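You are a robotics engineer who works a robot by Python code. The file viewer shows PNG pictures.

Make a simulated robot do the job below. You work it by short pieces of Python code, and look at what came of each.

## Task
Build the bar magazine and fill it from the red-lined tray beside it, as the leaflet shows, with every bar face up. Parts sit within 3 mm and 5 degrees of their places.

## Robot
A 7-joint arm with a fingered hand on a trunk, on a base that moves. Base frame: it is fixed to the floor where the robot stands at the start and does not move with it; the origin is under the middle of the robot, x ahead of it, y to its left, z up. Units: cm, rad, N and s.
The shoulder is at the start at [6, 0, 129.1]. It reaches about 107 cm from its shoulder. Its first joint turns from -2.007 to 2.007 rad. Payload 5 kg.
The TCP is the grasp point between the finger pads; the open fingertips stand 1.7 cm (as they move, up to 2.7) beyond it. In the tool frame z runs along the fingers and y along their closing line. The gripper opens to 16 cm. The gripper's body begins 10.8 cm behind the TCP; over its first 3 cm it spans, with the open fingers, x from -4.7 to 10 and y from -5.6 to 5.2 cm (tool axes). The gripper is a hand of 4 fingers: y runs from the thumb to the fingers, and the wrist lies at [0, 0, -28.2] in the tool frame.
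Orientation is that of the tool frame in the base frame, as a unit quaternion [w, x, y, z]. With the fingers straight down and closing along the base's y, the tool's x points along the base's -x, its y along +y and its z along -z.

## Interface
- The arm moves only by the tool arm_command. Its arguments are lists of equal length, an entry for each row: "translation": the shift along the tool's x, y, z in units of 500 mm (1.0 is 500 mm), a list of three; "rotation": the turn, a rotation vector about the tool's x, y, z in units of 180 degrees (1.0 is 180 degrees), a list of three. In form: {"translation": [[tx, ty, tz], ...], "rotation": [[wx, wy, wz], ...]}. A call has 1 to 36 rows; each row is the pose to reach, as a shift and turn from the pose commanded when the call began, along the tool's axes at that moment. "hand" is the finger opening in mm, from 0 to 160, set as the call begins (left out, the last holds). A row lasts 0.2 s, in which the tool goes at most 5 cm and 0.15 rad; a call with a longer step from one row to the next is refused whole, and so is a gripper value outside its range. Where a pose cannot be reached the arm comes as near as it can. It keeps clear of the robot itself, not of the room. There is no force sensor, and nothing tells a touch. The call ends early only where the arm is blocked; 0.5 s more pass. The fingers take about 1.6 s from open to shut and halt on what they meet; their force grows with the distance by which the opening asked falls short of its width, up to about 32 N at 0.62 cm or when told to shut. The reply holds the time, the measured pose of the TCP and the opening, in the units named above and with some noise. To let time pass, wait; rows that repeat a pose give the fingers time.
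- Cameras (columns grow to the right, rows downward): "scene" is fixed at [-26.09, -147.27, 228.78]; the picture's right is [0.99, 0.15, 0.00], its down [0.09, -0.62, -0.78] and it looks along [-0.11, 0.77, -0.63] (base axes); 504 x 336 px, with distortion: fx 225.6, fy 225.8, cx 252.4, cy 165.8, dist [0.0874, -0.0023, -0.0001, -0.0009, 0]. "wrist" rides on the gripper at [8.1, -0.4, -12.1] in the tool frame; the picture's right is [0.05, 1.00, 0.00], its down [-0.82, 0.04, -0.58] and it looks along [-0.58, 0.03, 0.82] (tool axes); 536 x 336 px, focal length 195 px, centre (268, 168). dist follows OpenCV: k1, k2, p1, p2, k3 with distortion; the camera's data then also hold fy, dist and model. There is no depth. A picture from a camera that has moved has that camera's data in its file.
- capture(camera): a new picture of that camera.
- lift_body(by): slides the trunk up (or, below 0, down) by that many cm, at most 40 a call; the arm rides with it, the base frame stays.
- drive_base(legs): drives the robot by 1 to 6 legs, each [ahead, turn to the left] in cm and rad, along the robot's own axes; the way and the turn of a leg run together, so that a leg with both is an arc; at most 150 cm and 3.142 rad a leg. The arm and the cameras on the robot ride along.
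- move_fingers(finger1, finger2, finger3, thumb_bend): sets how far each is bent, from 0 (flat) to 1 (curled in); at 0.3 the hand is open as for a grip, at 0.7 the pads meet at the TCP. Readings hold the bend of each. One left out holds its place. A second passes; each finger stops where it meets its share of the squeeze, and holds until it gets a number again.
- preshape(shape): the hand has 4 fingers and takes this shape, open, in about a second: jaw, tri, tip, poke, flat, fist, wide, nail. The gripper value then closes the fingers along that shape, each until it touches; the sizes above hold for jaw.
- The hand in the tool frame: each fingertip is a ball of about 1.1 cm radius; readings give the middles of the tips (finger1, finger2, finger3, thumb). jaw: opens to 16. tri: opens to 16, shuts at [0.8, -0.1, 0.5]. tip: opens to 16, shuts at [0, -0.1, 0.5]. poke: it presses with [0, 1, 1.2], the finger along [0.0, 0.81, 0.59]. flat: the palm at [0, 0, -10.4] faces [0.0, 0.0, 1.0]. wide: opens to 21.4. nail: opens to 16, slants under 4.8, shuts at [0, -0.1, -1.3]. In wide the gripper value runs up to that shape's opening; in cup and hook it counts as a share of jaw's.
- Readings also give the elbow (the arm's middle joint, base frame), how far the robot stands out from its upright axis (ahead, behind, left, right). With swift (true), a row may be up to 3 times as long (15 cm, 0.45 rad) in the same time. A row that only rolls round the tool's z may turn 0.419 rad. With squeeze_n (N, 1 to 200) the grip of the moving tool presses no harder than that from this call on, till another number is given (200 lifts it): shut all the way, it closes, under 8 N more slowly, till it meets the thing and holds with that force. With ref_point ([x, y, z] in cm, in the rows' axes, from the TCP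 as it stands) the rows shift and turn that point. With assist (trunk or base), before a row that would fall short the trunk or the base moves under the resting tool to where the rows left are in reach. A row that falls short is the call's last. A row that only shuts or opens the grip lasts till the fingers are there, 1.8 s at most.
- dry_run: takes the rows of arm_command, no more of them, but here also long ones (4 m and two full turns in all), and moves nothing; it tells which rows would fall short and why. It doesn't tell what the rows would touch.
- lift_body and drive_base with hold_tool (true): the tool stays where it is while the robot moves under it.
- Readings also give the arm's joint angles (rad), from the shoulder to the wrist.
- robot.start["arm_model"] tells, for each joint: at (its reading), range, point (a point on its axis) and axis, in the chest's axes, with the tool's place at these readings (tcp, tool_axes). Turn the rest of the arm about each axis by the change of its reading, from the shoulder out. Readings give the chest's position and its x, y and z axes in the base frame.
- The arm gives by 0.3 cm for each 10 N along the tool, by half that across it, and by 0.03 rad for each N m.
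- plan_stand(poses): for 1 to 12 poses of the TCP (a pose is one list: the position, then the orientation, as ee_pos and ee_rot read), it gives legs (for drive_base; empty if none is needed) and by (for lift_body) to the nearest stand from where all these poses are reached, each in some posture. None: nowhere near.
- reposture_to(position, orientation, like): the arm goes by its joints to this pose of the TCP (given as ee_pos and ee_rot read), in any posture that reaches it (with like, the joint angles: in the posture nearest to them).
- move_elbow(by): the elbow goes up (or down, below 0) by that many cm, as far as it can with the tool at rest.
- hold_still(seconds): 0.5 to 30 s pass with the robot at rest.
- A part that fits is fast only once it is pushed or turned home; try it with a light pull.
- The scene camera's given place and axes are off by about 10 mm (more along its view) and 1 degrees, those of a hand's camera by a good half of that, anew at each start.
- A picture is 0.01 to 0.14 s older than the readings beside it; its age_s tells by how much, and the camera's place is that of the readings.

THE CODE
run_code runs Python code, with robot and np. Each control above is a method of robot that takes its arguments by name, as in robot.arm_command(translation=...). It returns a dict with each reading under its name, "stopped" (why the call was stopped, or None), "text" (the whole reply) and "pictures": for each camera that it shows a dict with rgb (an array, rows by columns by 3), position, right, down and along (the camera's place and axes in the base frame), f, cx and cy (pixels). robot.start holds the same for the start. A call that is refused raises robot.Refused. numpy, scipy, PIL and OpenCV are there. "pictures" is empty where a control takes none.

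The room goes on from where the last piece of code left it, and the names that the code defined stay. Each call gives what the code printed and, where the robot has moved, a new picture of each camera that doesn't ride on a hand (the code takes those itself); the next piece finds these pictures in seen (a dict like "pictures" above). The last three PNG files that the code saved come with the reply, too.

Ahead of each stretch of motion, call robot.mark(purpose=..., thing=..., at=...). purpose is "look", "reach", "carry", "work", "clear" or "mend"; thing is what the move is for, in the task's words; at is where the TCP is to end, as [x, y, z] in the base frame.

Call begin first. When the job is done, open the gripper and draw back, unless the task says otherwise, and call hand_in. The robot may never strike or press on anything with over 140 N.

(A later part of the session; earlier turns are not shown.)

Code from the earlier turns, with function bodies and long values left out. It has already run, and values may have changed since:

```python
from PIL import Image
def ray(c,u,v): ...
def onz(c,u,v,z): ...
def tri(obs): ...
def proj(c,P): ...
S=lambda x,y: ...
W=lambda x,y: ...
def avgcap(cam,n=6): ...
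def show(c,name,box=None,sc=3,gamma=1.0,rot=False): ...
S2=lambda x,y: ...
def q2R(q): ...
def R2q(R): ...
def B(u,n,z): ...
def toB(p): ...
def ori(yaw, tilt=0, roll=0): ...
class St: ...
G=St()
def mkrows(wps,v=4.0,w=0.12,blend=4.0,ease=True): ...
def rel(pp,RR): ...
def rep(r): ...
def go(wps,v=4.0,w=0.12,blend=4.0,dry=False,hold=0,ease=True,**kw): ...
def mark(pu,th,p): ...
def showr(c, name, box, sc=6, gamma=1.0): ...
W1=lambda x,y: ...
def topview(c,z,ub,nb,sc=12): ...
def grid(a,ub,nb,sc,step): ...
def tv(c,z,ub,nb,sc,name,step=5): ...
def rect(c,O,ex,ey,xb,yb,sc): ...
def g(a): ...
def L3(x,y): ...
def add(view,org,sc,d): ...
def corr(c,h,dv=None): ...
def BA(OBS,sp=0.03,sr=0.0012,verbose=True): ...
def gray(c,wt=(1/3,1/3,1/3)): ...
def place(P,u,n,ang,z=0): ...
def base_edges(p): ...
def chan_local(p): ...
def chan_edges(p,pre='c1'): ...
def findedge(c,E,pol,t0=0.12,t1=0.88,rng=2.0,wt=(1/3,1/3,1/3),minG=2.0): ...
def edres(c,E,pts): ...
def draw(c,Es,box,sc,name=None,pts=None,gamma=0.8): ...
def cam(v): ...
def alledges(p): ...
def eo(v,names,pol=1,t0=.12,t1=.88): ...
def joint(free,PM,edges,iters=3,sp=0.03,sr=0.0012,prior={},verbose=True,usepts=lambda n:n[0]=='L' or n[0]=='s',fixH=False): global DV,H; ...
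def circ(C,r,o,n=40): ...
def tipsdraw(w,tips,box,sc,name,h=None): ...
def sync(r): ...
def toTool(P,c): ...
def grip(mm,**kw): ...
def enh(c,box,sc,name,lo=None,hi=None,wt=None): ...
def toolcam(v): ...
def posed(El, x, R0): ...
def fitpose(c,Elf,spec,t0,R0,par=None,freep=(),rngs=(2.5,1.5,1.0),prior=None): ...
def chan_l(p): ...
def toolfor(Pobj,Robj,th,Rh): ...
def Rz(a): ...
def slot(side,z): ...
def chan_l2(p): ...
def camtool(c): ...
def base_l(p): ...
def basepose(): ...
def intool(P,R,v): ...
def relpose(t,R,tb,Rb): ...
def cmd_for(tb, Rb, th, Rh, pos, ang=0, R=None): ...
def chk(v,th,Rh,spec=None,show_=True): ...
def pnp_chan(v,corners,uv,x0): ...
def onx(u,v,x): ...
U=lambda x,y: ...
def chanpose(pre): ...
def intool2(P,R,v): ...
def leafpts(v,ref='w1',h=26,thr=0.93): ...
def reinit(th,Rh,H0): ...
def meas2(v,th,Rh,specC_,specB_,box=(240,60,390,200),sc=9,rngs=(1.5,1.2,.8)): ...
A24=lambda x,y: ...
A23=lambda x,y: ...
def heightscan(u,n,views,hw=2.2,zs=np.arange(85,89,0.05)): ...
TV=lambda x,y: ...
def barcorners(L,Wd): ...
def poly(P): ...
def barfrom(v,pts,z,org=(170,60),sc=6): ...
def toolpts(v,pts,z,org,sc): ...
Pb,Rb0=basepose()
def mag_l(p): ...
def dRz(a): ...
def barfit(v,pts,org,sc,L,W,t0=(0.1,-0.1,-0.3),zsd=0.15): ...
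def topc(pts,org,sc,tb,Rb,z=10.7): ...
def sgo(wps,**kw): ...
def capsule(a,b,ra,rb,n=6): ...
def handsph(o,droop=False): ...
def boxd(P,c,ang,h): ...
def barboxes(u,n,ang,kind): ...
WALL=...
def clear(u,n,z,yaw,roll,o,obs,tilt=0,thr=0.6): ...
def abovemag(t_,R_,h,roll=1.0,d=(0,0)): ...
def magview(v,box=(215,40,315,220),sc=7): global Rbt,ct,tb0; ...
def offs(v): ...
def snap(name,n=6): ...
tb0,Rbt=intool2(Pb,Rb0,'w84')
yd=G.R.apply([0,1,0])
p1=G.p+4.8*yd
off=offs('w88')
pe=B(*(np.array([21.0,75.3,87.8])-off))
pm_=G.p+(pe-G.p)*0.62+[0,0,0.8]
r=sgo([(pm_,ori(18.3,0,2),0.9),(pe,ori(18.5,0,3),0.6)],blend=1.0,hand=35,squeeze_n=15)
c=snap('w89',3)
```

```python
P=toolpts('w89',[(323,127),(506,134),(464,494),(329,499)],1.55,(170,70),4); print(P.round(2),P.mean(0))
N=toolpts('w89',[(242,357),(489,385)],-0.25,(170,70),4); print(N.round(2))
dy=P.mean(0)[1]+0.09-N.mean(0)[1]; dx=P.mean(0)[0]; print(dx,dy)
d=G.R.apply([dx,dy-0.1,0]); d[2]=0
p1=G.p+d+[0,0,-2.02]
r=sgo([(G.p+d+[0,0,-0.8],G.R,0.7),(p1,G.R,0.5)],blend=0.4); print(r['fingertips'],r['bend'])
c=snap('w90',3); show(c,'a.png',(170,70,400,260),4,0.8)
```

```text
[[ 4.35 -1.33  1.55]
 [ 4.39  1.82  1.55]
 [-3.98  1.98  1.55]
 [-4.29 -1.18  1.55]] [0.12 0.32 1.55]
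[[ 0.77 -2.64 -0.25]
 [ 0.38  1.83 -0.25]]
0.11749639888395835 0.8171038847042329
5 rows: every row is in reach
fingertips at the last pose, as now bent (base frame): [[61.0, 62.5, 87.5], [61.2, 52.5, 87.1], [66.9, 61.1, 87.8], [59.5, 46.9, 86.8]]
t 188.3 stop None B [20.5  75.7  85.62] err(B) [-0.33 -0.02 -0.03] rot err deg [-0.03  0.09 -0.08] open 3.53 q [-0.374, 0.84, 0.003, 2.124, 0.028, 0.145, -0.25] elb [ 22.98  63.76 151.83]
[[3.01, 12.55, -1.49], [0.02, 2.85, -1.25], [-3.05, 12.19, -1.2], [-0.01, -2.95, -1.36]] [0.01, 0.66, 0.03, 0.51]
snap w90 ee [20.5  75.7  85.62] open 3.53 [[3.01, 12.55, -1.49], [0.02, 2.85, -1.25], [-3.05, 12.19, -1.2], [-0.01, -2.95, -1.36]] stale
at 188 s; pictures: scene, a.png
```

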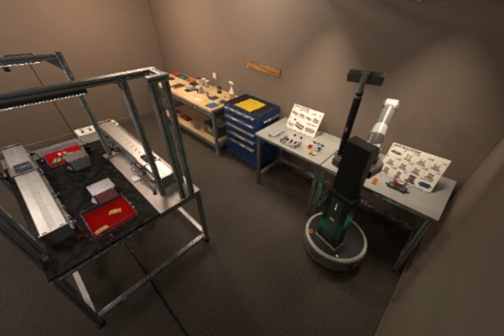

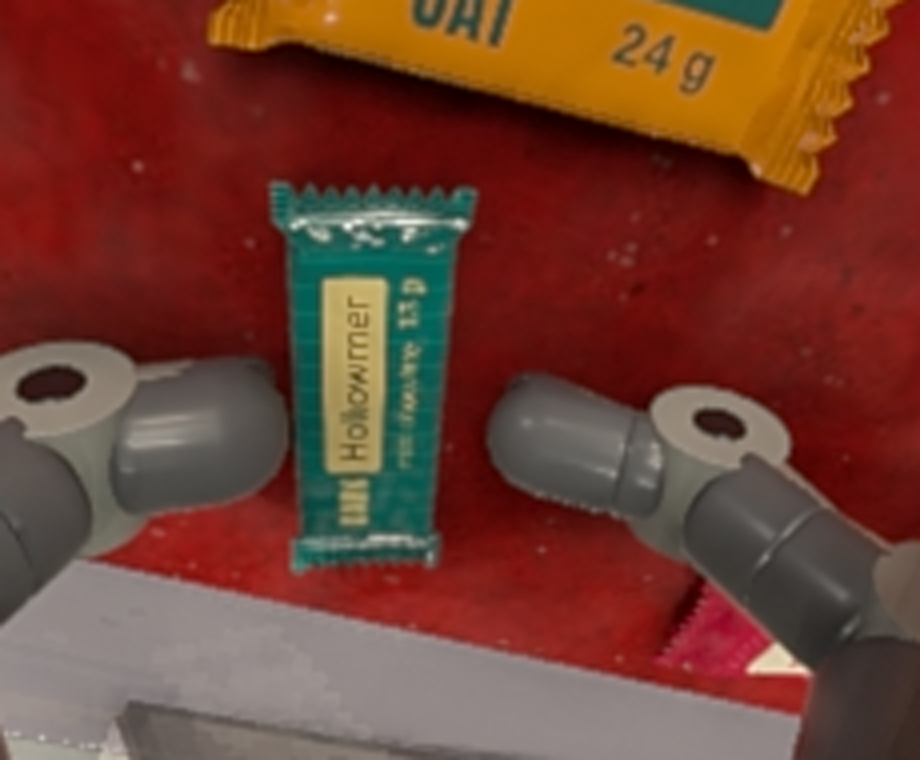

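```python
r=go([(G.p+[0,0,-0.13],G.R)],v=0.5,hold=5,hand=12,squeeze_n=5); print(r['fingertips'],r['bend'])
c=snap('w91',2); show(c,'a.png',(170,70,400,260),4,0.8)
```

```text
t 190.0 stop None B [20.62 75.84 85.7 ] err(B) [-0.21  0.11  0.18] rot err deg [-0.03  0.09 -0.08] open 1.89 q [-0.372, 0.841, 0.003, 2.124, 0.028, 0.143, -0.25] elb [ 22.98  63.76 151.83]
[[2.97, 10.86, -0.32], [0.05, 1.93, -1.18], [-3.02, 10.88, -0.19], [0.01, -2.37, -1.4]] [0.15, 0.71, 0.15, 0.55]
snap w91 ee [20.62 75.84 85.7 ] open 1.89 [[2.97, 10.86, -0.32], [0.05, 1.93, -1.18], [-3.02, 10.88, -0.19], [0.01, -2.37, -1.4]] stale
at 190 s; pictures: scene, a.png
```

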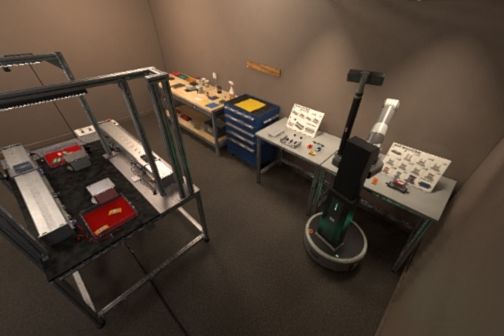

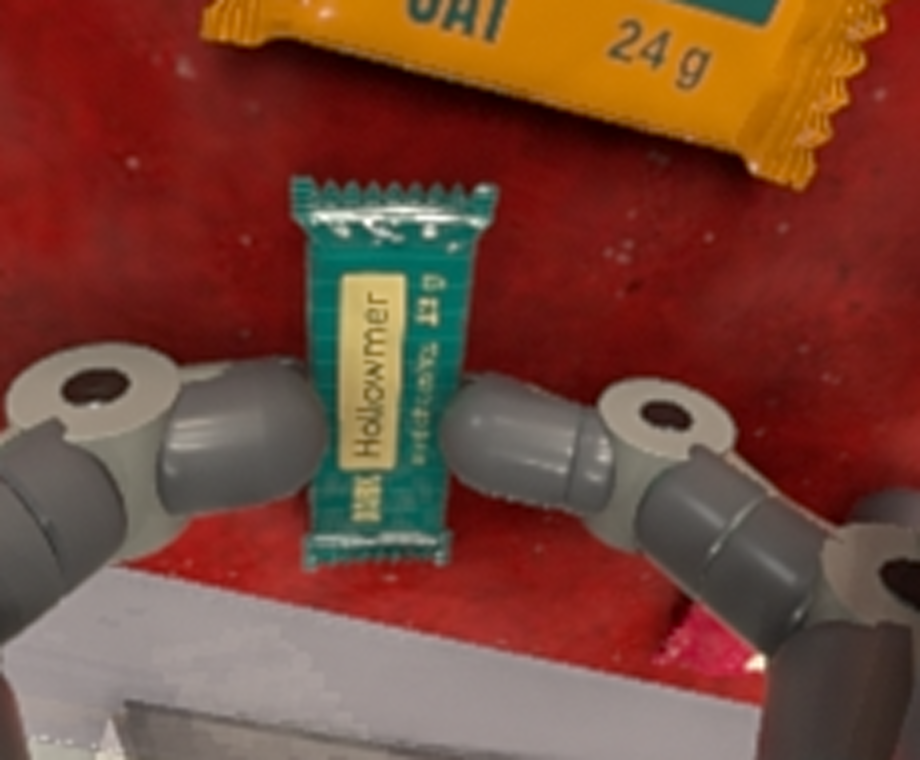

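```python
tg,Rg,Pg=barfit('w91',[(291,176),(499,185),(452,564),(302,567)],(170,70),4,8.3,3.17,(0,-0.1,-0.33),0.08)
p1,R1=abovemag(tg,Rg,11.8,roll=2); p1=p1+B(0.3,-0.05,-0.1); pc=toB(G.p)
wps=[(G.p+[0,0,2.4],G.R,0.8),(B(pc[0]+0.3,pc[1]-0.5,94),G.R,2.2),(B(23,71,99.5),ori(14,0,3),3.5),(B(32,66.5,103),ori(8,0,2.5),4),(p1+B(-4.5,0.8,3),ori(0,0,2),3.5),(p1,R1,2)]
mark('carry','green bar',p1)
r=sgo(wps,blend=4); print(r['fingertips'],r['bend'])
c=snap('w92'); magview('w92'); print('bar in mag',Rbt.inv().apply(tg-tb0))
```

```text
bar t [-0.01 -0.05 -0.41] rot [ 2.56 -2.17 -0.35] res [ 0.42  0.41 -0.35 -0.38 -0.17  0.19  0.06 -0.39]
20 rows: every row is in reach
fingertips at the last pose, as now bent (base frame): [[83.0, 29.9, 99.6], [80.0, 20.9, 100.2], [87.8, 26.4, 99.6], [77.5, 17.5, 100.3]]
t 194.4 stop None B [53.41 61.31 98.86] err(B) [-0.17  0.16 -0.07] rot err deg [-0.15  0.25  0.12] open 1.87 q [0.452, 0.435, -0.091, 2.347, 0.091, 0.4, -0.997] elb [ 40.91  48.15 162.4 ]
[[2.94, 9.92, 0.21], [0.05, 1.93, -1.18], [-3.02, 9.94, 0.21], [0.01, -2.37, -1.4]] [0.23, 0.71, 0.22, 0.55]
snap w92 ee [53.41 61.31 98.86] open 1.87 [[2.94, 9.92, 0.21], [0.05, 1.93, -1.18], [-3.02, 9.94, 0.21], [0.01, -2.37, -1.4]] stale
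bar in mag [ 0.17  0.16 11.71]
at 194 s; pictures: scene, a.png
```

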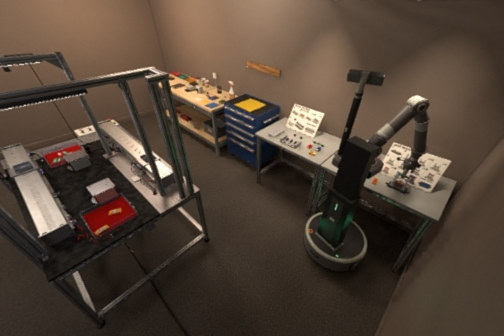

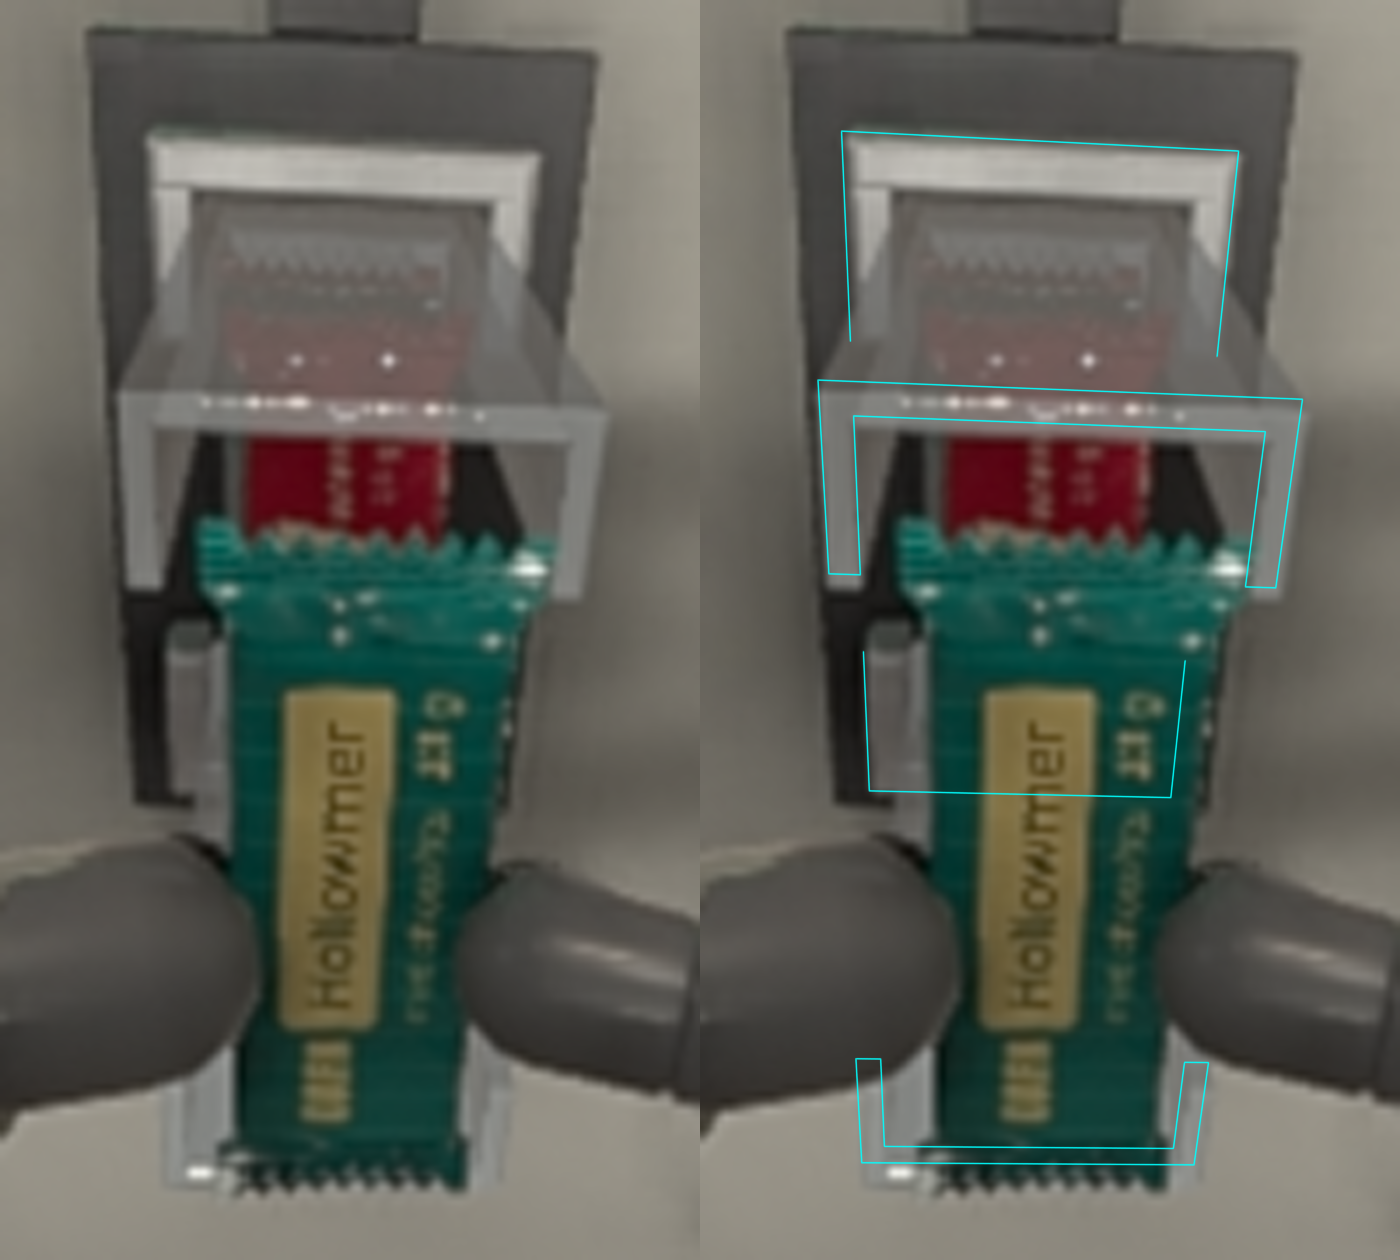

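```python
print(topc([(153,427),(570,442),(162,590),(552,598),(166,1188),(497,1190)],(215,40),7,tb0,Rbt).round(2))
p0=G.p+B(-0.05,-0.17,-0.5); p1=G.p+B(-0.05,-0.2,-2.0); p2=G.p+B(-0.12,-0.17,-7.0)
mark('carry','green bar',p2)
r=go([(p0,G.R,0.5),(p1,G.R,0.8),(p2,G.R,1.4)],blend=0.3,ease=False); print(r['fingertips'])
c=snap('w93',3); ct=toolcam('w93'); tb0,Rbt=intool2(Pb,Rb0,'w93'); print('bar in mag',Rbt.inv().apply(tg-tb0)); a1=enh(c,(190,70,350,250),4,'a.png')
```

```text
[[-4.51 -1.88 10.7 ]
 [-4.52  1.93 10.7 ]
 [-2.95 -1.86 10.7 ]
 [-3.    1.95 10.7 ]
 [ 5.38 -2.13 10.7 ]
 [ 5.38  2.26 10.7 ]]
t 196.2 stop None B [53.26 61.   91.97] err(B) [-0.2   0.02  0.04] rot err deg [-0.15  0.25  0.12] open 1.85 q [0.515, 0.623, -0.021, 2.33, 0.173, 0.197, -0.981] elb [ 45.35  52.08 157.79]
[[2.94, 9.92, 0.21], [0.05, 1.93, -1.18], [-3.02, 9.94, 0.21], [0.01, -2.37, -1.4]]
snap w93 ee [53.26 61.   91.97] open 1.85 [[2.94, 9.92, 0.21], [0.05, 1.93, -1.18], [-3.02, 9.94, 0.21], [0.01, -2.37, -1.4]] stale
bar in mag [-0.12 -0.11  4.94]
at 196 s; pictures: scene, a.png
```

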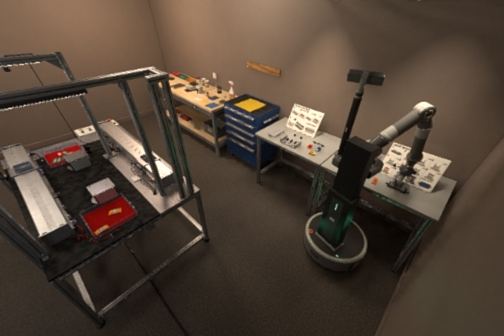

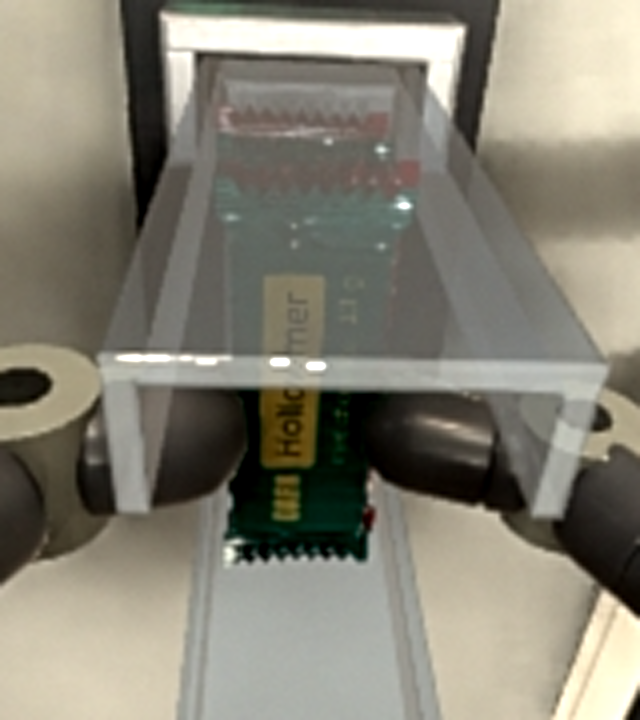

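```python
mark('clear','green bar',G.p+[0,0,13])
r=go([(G.p+B(0.1,0.08,-0.2),G.R)],v=0.5,hold=3,hand=38,squeeze_n=15); print(r['fingertips'])
c=snap('w94',4); a2=enh(c,(190,70,350,250),4,None); Image.fromarray(np.hstack([a1,a2])).save('a.png')
pc=toB(G.p); R1=ori(120,0,1); p1=B(18.4,86.2,93.0)
wps=[(B(pc[0]-0.05,pc[1],104.3),G.R,3),(B(31,67,104),ori(40,0,2),4.5),(B(19.5,79,99.5),ori(100,0,1),4),(p1,R1,3)]
go(wps,blend=3,w=0.14,dry=True)
obs=dict(WALL,O2=barboxes(4.1,89.1,75.5,'o'),O1=barboxes(12.9,75.2,96,'o'))
for n in(86,87,88,89,90):
  for u in(18,18.7):
    best=max([(min(list(clear(u,n,85.75,y,4,4.2,obs,thr=2).values())),y) for y in range(96,150,2)])
    print(u,n,best,clear(u,n,85.75,best[1],4,4.2,obs))
```

```text
t 197.4 stop None B [53.35 61.2  91.71] err(B) [-0.2   0.14 -0.02] rot err deg [-0.11  0.14  0.12] open 3.64 q [0.517, 0.63, -0.019, 2.325, 0.173, 0.195, -0.981] elb [ 45.35  52.15 157.9 ]
[[3.08, 12.17, -1.2], [0.03, 3.0, -1.19], [-3.06, 12.19, -1.21], [-0.01, -3.2, -1.41]]
snap w94 ee [53.35 61.2  91.71] open 3.64 [[3.08, 12.17, -1.2], [0.03, 3.0, -1.19], [-3.06, 12.19, -1.21], [-0.01, -3.2, -1.41]] stale
21 rows: every row is in reach
fingertips at the last pose, as now bent (base frame): [[52.1, 58.2, 94.5], [61.6, 60.4, 94.4], [52.7, 64.2, 94.6], [67.8, 59.8, 94.4]]
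18 86 (-0.46, 108) {'thumb-wr': 0.07, 'idle-O2': -0.28, 'droop-O2': -0.46, 'droop-O1': -0.14}
18.7 86 (-0.43, 108) {'thumb-wr': -0.43, 'idle-O2': 0.0, 'droop-O2': 0.0, 'droop-O1': -0.42}
18 87 (-0.3, 114) {'thumb-wr': 0.33, 'idle-O2': -0.2, 'droop-O2': -0.26, 'droop-O1': -0.3}
18.7 87 (-0.31, 112) {'thumb-wr': -0.31, 'idle-O2': 0.05, 'droop-O2': 0.05, 'droop-O1': -0.21}
18 88 (-0.16, 118) {'thumb-wr': 0.55, 'idle-O2': -0.16, 'droop-O2': -0.16, 'droop-O1': -0.12}
18.7 88 (-0.14, 116) {'thumb-wr': -0.14, 'idle-O2': 0.14, 'droop-O2': 0.14, 'droop-O1': -0.0}
18 89 (-0.05, 122) {'idle-O2': -0.05, 'droop-O2': -0.05, 'droop-O1': 0.11}
18.7 89 (0.07, 120) {'thumb-wr': 0.07, 'idle-O2': 0.28, 'droop-O2': 0.28, 'droop-O1': 0.34}
18 90 (-0.03, 126) {'thumb-wb': -0.03, 'idle-O2': 0.13, 'droop-O2': 0.13, 'droop-O1': 0.46}
18.7 90 (0.19, 122) {'thumb-wr': 0.19, 'thumb-wb': 0.37, 'idle-O2': 0.27, 'droop-O2': 0.27}
at 197 s; pictures: scene, a.png
```

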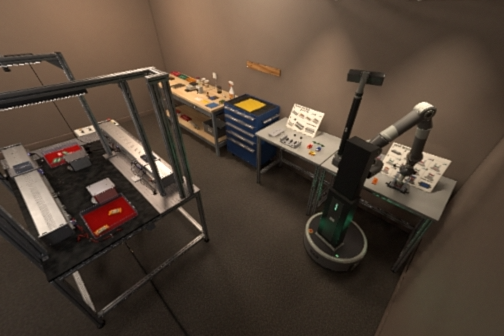

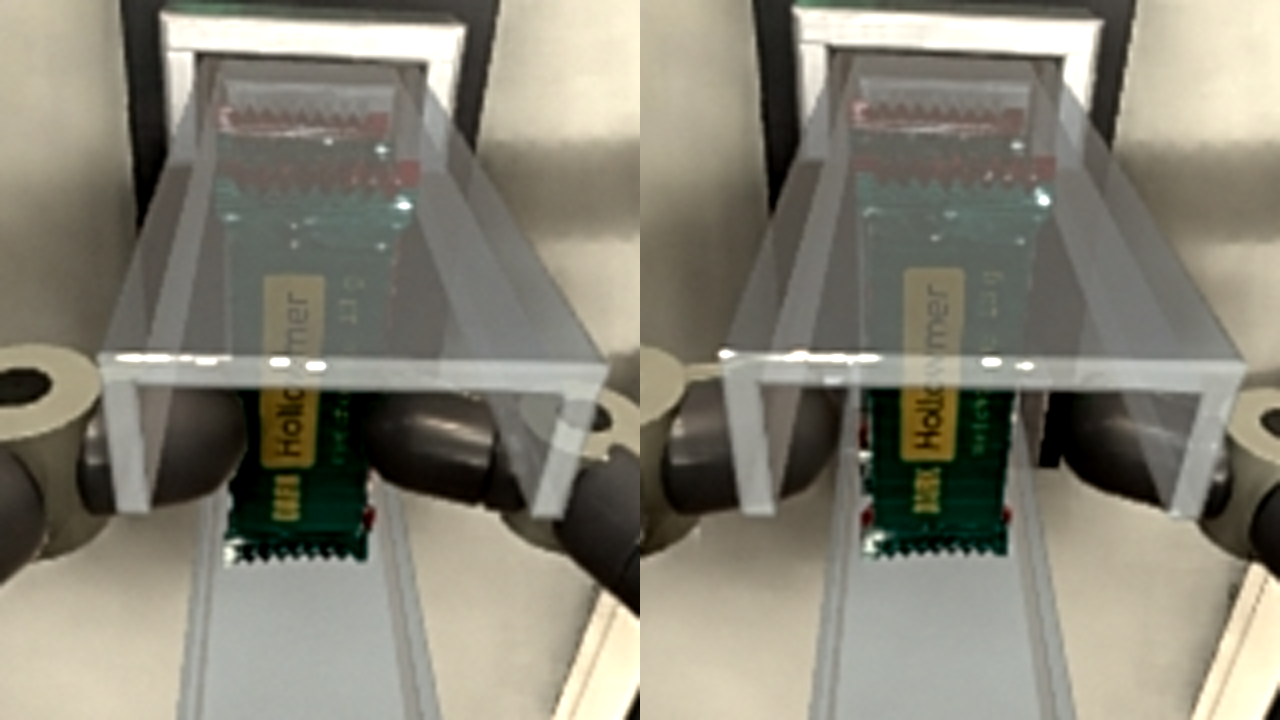

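```python
mark('reach','red bar',B(18.4,86.2,88))
r=sgo(wps,blend=3,w=0.14,hand=130); print(r['fingertips'],r['bend'])
c=snap('w95'); show(c,'b.png',None,2,0.8); a=tv(cam('w95'),86.4,(0,32),(74,99),30,'a.png',2)
```

```text
21 rows: every row is in reach
fingertips at the last pose, as now bent (base frame): [[52.1, 58.2, 94.5], [61.6, 60.4, 94.4], [52.7, 64.2, 94.6], [67.8, 59.8, 94.4]]
t 202.1 stop None B [18.16 86.21 93.1 ] err(B) [-0.24  0.01  0.1 ] rot err deg [-0.13 -0.02  0.16] open 12.65 q [-0.117, 0.843, 0.337, 1.782, -0.602, 0.693, -1.775] elb [ 29.89  63.94 151.8 ]
[[2.95, 12.27, -1.26], [-0.06, 7.55, 0.6], [-2.96, 12.46, -1.47], [-0.03, -7.68, 0.4]] [0.02, 0.37, 0.01, 0.39]
snap w95 ee [18.16 86.21 93.1 ] open 12.65 [[2.95, 12.27, -1.26], [-0.06, 7.55, 0.6], [-2.96, 12.46, -1.47], [-0.03, -7.68, 0.4]] stale
at 202 s; pictures: scene, b.png, a.png
```

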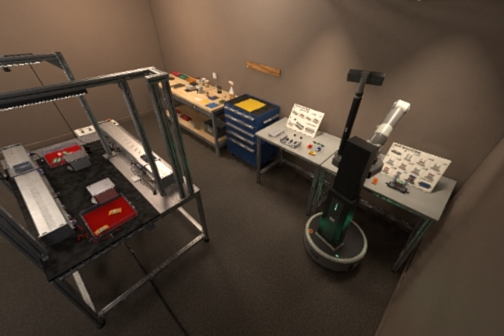

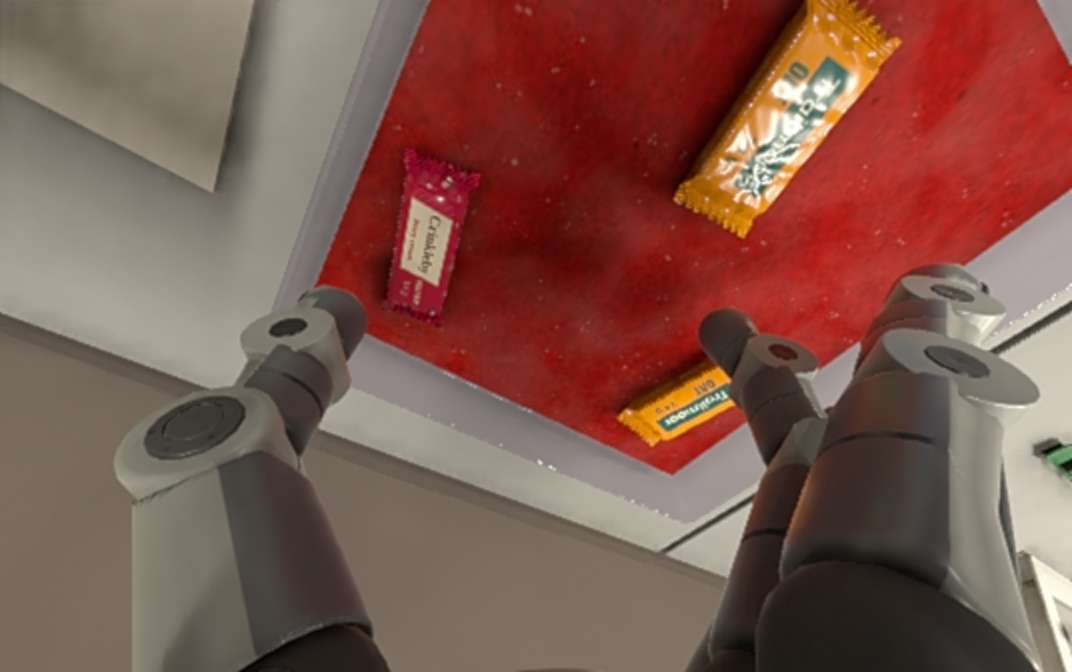

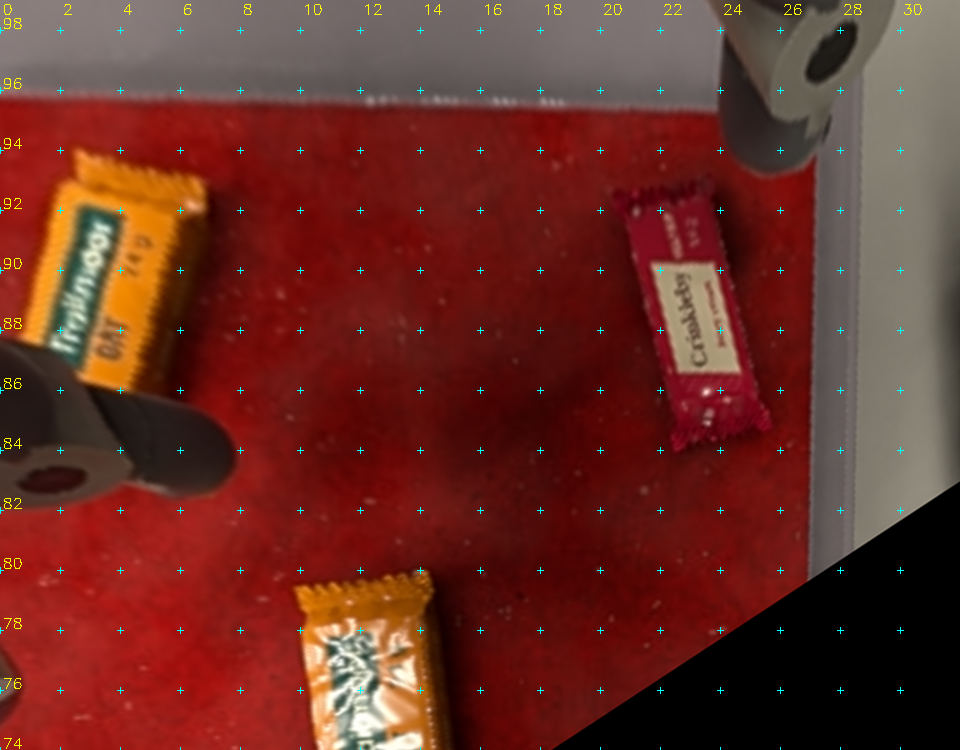

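```python
off=offs('w95'); print(off)
p1=B(*(np.array([18.66,85.8,88.0])-off)); a=np.radians(171); p2=p1+B(5.0*np.cos(a),5.0*np.sin(a),0)
r=sgo([(p1+[0,0,2.5],G.R,1.3),(p1,G.R,0.8)],blend=0.6); print(r['fingertips'])
c=snap('w96',2); show(c,'a.png',None,2,0.8)
if abs(r['ee_pos'][2]-G.p[2]-off[2])<0.3 and not r['stopped']:
    mark('work','red bar',p2)
    r=sgo([(p2,G.R)],v=0.9); print(r['fingertips'])
    c=snap('w97',3); show(c,'b.png',None,2,0.8); a=tv(cam('w97'),86.4,(0,32),(74,99),30,'c.png',2)
```

```text
[-0.09 -0.03  0.1 ]
7 rows: every row is in reach
fingertips at the last pose, as now bent (base frame): [[52.1, 57.7, 89.5], [57.0, 60.3, 87.6], [52.5, 63.7, 89.8], [72.3, 58.9, 87.4]]
t 203.9 stop None B [18.66 86.07 87.99] err(B) [-0.09  0.24  0.09] rot err deg [-0.13 -0.02 -0.  ] open 12.65 q [-0.141, 0.944, 0.297, 1.756, -0.62, 0.6, -1.723] elb [ 29.45  66.07 148.77]
[[2.95, 12.27, -1.26], [-0.06, 7.55, 0.6], [-2.96, 12.46, -1.47], [-0.03, -7.68, 0.4]]
snap w96 ee [18.66 86.07 87.99] open 12.65 [[2.95, 12.27, -1.26], [-0.06, 7.55, 0.6], [-2.96, 12.46, -1.47], [-0.03, -7.68, 0.4]] stale
7 rows: every row is in reach
fingertips at the last pose, as now bent (base frame): [[48.5, 61.2, 89.6], [53.4, 63.8, 87.6], [48.9, 67.2, 89.8], [68.7, 62.4, 87.5]]
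t 205.6 stop None B [13.69 86.85 87.99] err(B) [-0.12  0.23  0.09] rot err deg [-0.13 -0.02 -0.  ] open 12.65 q [-0.239, 0.97, 0.288, 1.689, -0.597, 0.637, -1.681] elb [ 25.91  66.85 147.64]
[[2.95, 12.27, -1.26], [-0.06, 7.55, 0.6], [-2.96, 12.46, -1.47], [-0.03, -7.68, 0.4]]
snap w97 ee [13.69 86.85 87.99] open 12.65 [[2.95, 12.27, -1.26], [-0.06, 7.55, 0.6], [-2.96, 12.46, -1.47], [-0.03, -7.68, 0.4]] stale
at 206 s; pictures: scene, a.png, b.png, c.png
```

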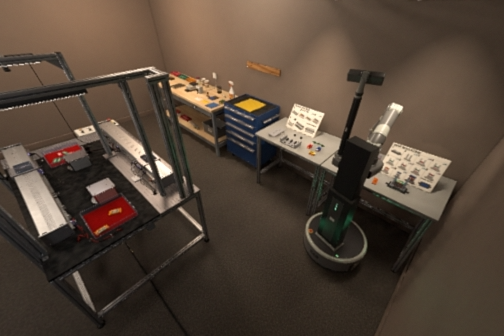

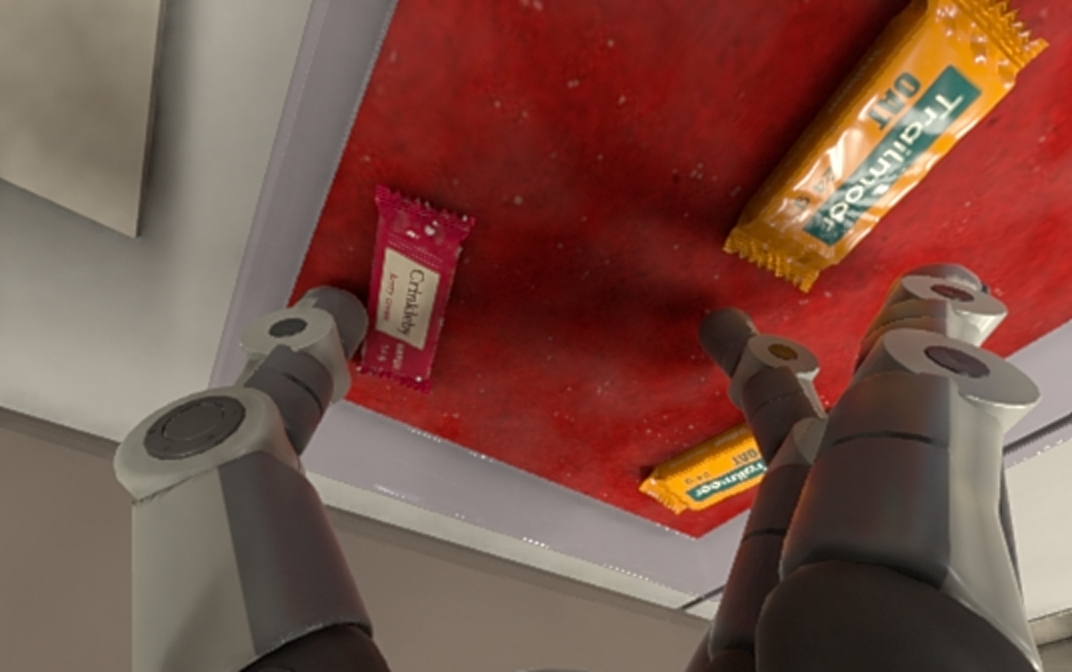

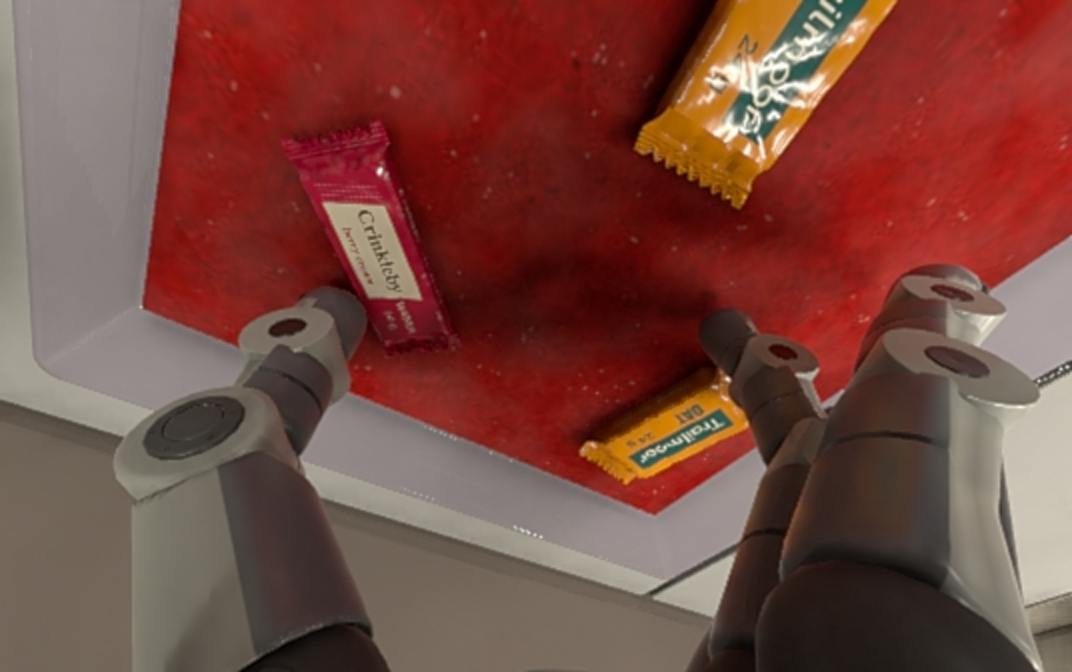

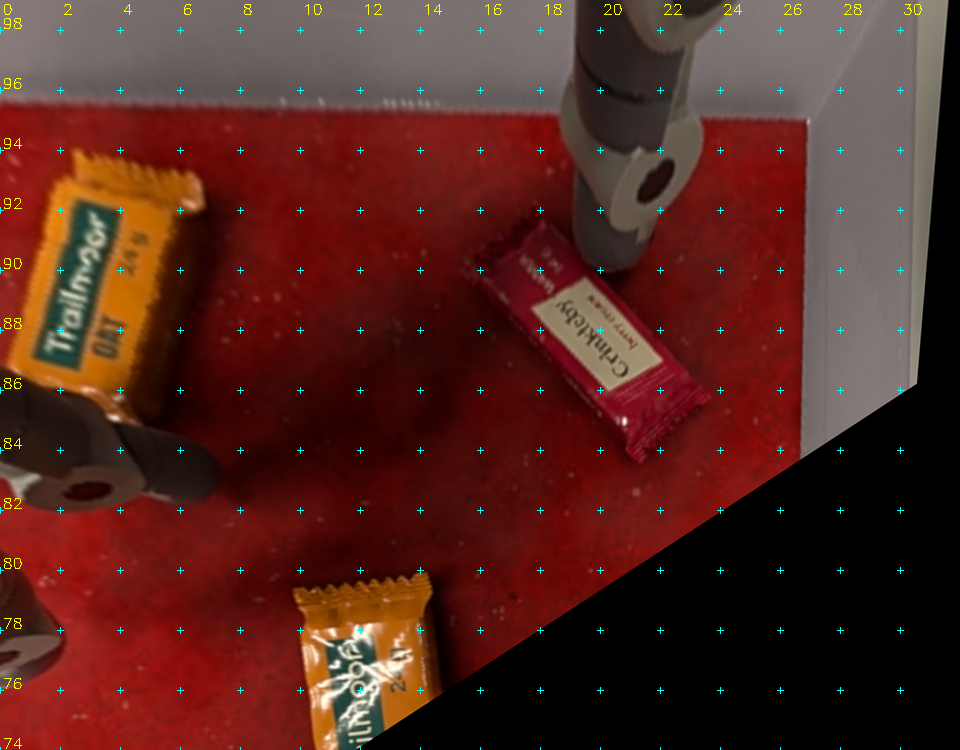

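```python
obs=dict(WALL,O2=barboxes(3.9,89.1,75.5,'o'),O1=barboxes(12.7,75.2,97,'o'))
for y in(118,120,122): print(y,clear(18.65,88.9,85.7,y,4,4.0,obs))
off=offs('w97'); print(off)
pe=B(*(np.array([18.65,88.9,88.0])-off)); pm_=G.p+(pe-G.p)*0.55+[0,0,0.8]
mark('reach','red bar',B(18.65,88.9,85.7))
r=sgo([(pm_,ori(120,0,2.5),0.9),(pe,ori(120,0,4),0.6)],blend=1.0,hand=40,hold=1); print(r['fingertips'],r['bend'])
c=snap('w98',3); show(c,'a.png',(170,50,400,260),4,0.7)
```

```text
118 {'thumb-wr': 0.04, 'idle-O2': 0.21, 'droop-O2': 0.21, 'droop-O1': 0.55}
120 {'thumb-wr': 0.16, 'idle-O2': 0.4, 'idle-O1': 0.59, 'droop-O2': 0.4, 'droop-O1': 0.24}
122 {'thumb-wr': 0.29, 'idle-O1': 0.39, 'droop-O1': -0.06}
[-0.15  0.18  0.09]
10 rows: every row is in reach
fingertips at the last pose, as now bent (base frame): [[53.9, 60.1, 90.2], [58.7, 62.6, 88.0], [54.3, 66.1, 90.4], [73.9, 61.3, 87.0]]
t 208.1 stop None B [18.53 88.79 88.13] err(B) [-0.27  0.08  0.22] rot err deg [0.21 0.1  0.06] open 3.92 q [-0.086, 1.002, 0.344, 1.639, -0.585, 0.691, -1.848] elb [ 31.17  67.46 146.82]
[[2.92, 12.19, -1.21], [-0.04, 2.83, -1.29], [-3.03, 12.39, -1.42], [-0.01, -3.39, -1.34]] [0.03, 0.66, 0.02, 0.5]
snap w98 ee [18.53 88.79 88.13] open 3.92 [[2.92, 12.19, -1.21], [-0.04, 2.83, -1.29], [-3.03, 12.39, -1.42], [-0.01, -3.39, -1.34]] stale
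at 208 s; pictures: scene, a.png
```

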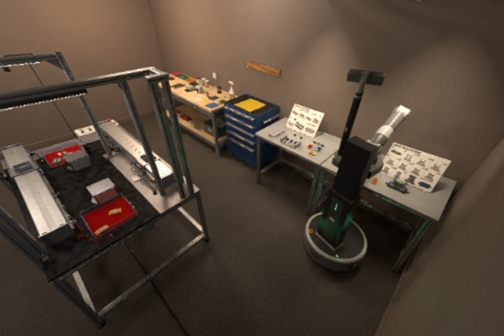

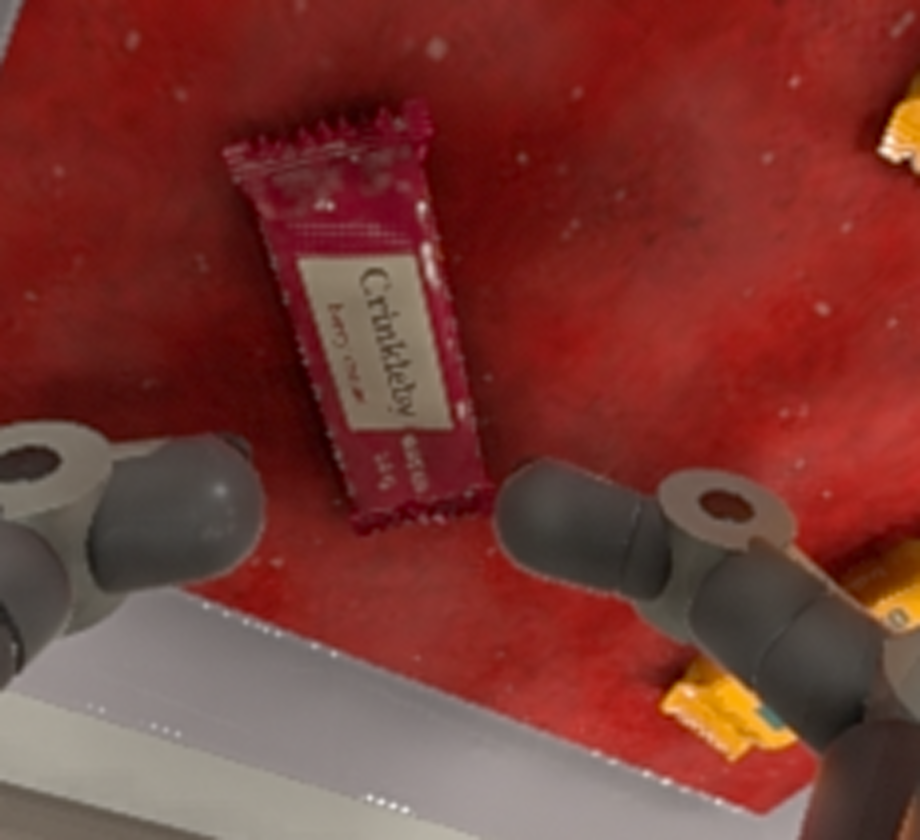

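```python
P=toolpts('w98',[(221,150),(426,98),(494,512),(357,535)],1.7,(170,50),4); print(P.round(2),P.mean(0))
cen=P.mean(0); ax=(P[0]+P[1]-P[2]-P[3]); y0=cen[1]-cen[0]*ax[1]/ax[0]; print('y at x=0',y0)
dy=y0+0.12+0.12; d=G.R.apply([0.1,dy-0.05,0]); d[2]=0
p1=G.p+d+[0,0,-2.5]; R1=ori(120.5,0,4)
r=sgo([(G.p+d+[0,0,-0.8],R1,0.7),(p1,R1,0.6)],blend=0.4); print(r['fingertips'],r['bend'])
c=snap('w99',3); show(c,'a.png',None,2,0.7)
```

```text
[[ 5.15 -3.03  1.7 ]
 [ 6.12  0.31  1.7 ]
 [-2.23  2.48  1.7 ]
 [-3.04 -0.56  1.7 ]] [ 1.5 -0.2  1.7]
y at x=0 0.2207751792367983
6 rows: every row is in reach
fingertips at the last pose, as now bent (base frame): [[53.6, 59.9, 87.6], [63.2, 62.1, 87.0], [53.9, 65.9, 87.8], [69.4, 61.6, 86.7]]
t 209.6 stop None B [18.32 88.52 85.66] err(B) [-0.18  0.1   0.25] rot err deg [ 0.31 -0.02  0.05] open 3.95 q [-0.101, 1.047, 0.33, 1.625, -0.593, 0.651, -1.829] elb [ 30.71  68.15 144.91]
[[3.0, 12.26, -1.25], [0.06, 3.02, -1.2], [-3.04, 12.52, -1.52], [0.01, -3.31, -1.46]] [0.02, 0.65, 0.02, 0.5]
snap w99 ee [18.32 88.52 85.66] open 3.95 [[3.0, 12.26, -1.25], [0.06, 3.02, -1.2], [-3.04, 12.52, -1.52], [0.01, -3.31, -1.46]] stale
at 210 s; pictures: scene, a.png
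```

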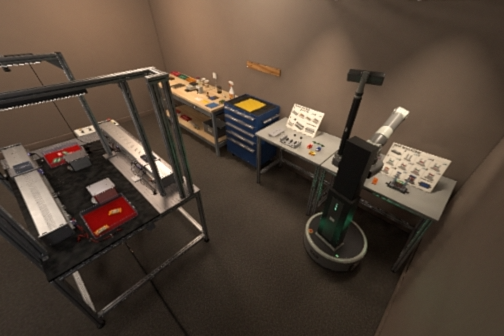

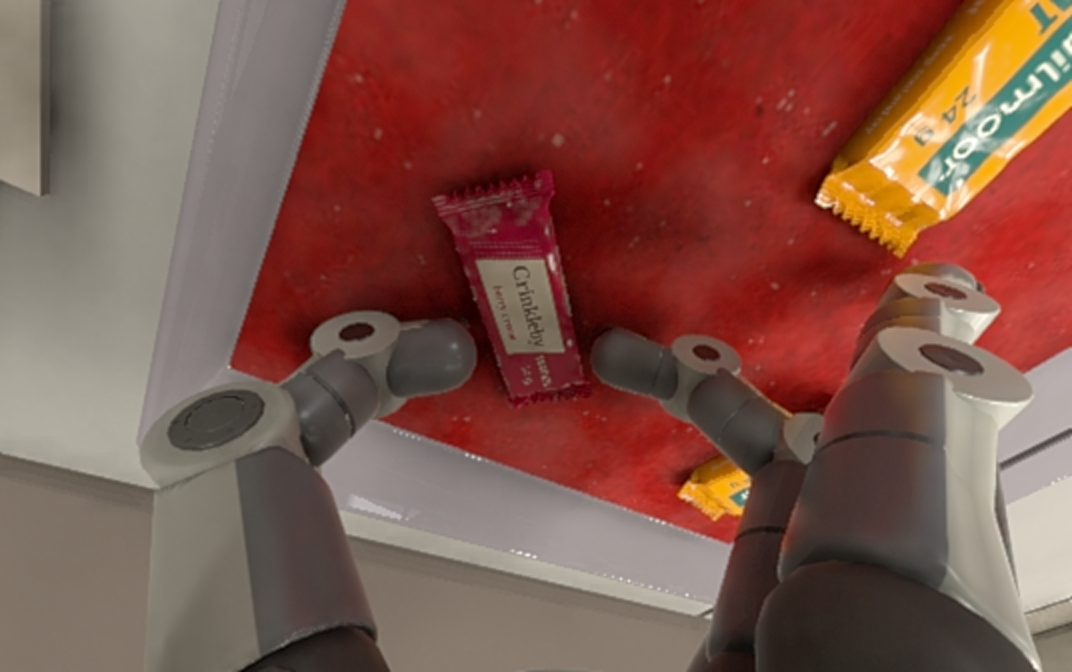

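```python
r=go([(G.p+[0,0,-0.03],G.R)],v=0.5,hold=6,hand=12,squeeze_n=5); print(r['fingertips'],r['bend'])
c=snap('w100',2); show(c,'a.png',None,2,0.7)
```

```text
t 211.6 stop None B [18.19 88.4  85.74] err(B) [-0.31 -0.02  0.36] rot err deg [-0.04  0.52  0.05] open 2.46 q [-0.093, 1.051, 0.339, 1.623, -0.59, 0.656, -1.84] elb [ 31.08  67.9  145.24]
[[2.92, 10.4, -0.06], [-0.01, 2.09, -1.16], [-3.03, 10.39, -0.13], [0.05, -2.83, -1.43]] [0.19, 0.7, 0.2, 0.52]
snap w100 ee [18.19 88.4  85.74] open 2.46 [[2.92, 10.4, -0.06], [-0.01, 2.09, -1.16], [-3.03, 10.39, -0.13], [0.05, -2.83, -1.43]] stale
at 212 s; pictures: scene, a.png
```

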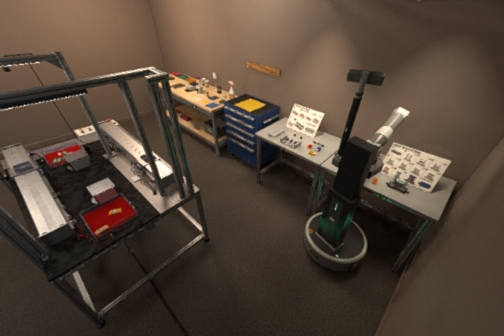

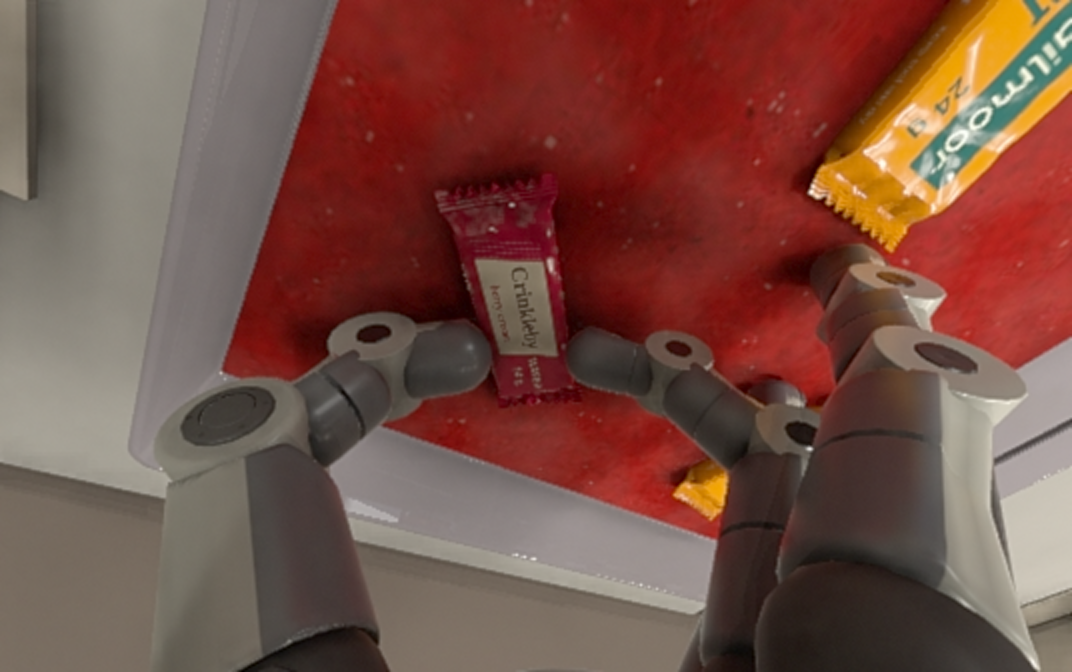

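```python
mark('carry','red bar',B(54.6,61.2,99.3))
r=sgo([(G.p+[0,0,2.4],G.R,0.7),(G.p+B(0.3,-1.2,7.3),G.R,1.8)],blend=1); print(r['fingertips'],r['bend'])
c=snap('w101',4); enh(c,(215,75,315,220),8,'a.png',0,150)
```

```text
8 rows: every row is in reach
fingertips at the last pose, as now bent (base frame): [[54.9, 58.6, 93.6], [63.4, 60.9, 94.1], [55.4, 64.6, 93.6], [68.3, 60.5, 94.0]]
t 213.6 stop None B [18.56 87.31 92.82] err(B) [-0.24  0.09  0.14] rot err deg [0.22 0.11 0.05] open 2.45 q [-0.056, 0.883, 0.379, 1.731, -0.579, 0.726, -1.862] elb [ 31.74  64.84 150.88]
[[2.94, 10.06, 0.09], [-0.01, 2.09, -1.16], [-2.95, 10.09, 0.07], [0.05, -2.83, -1.43]] [0.22, 0.7, 0.22, 0.52]
snap w101 ee [18.56 87.31 92.82] open 2.45 [[2.94, 10.06, 0.09], [-0.01, 2.09, -1.16], [-2.95, 10.09, 0.07], [0.05, -2.83, -1.43]] stale
at 214 s; pictures: scene, a.png
```

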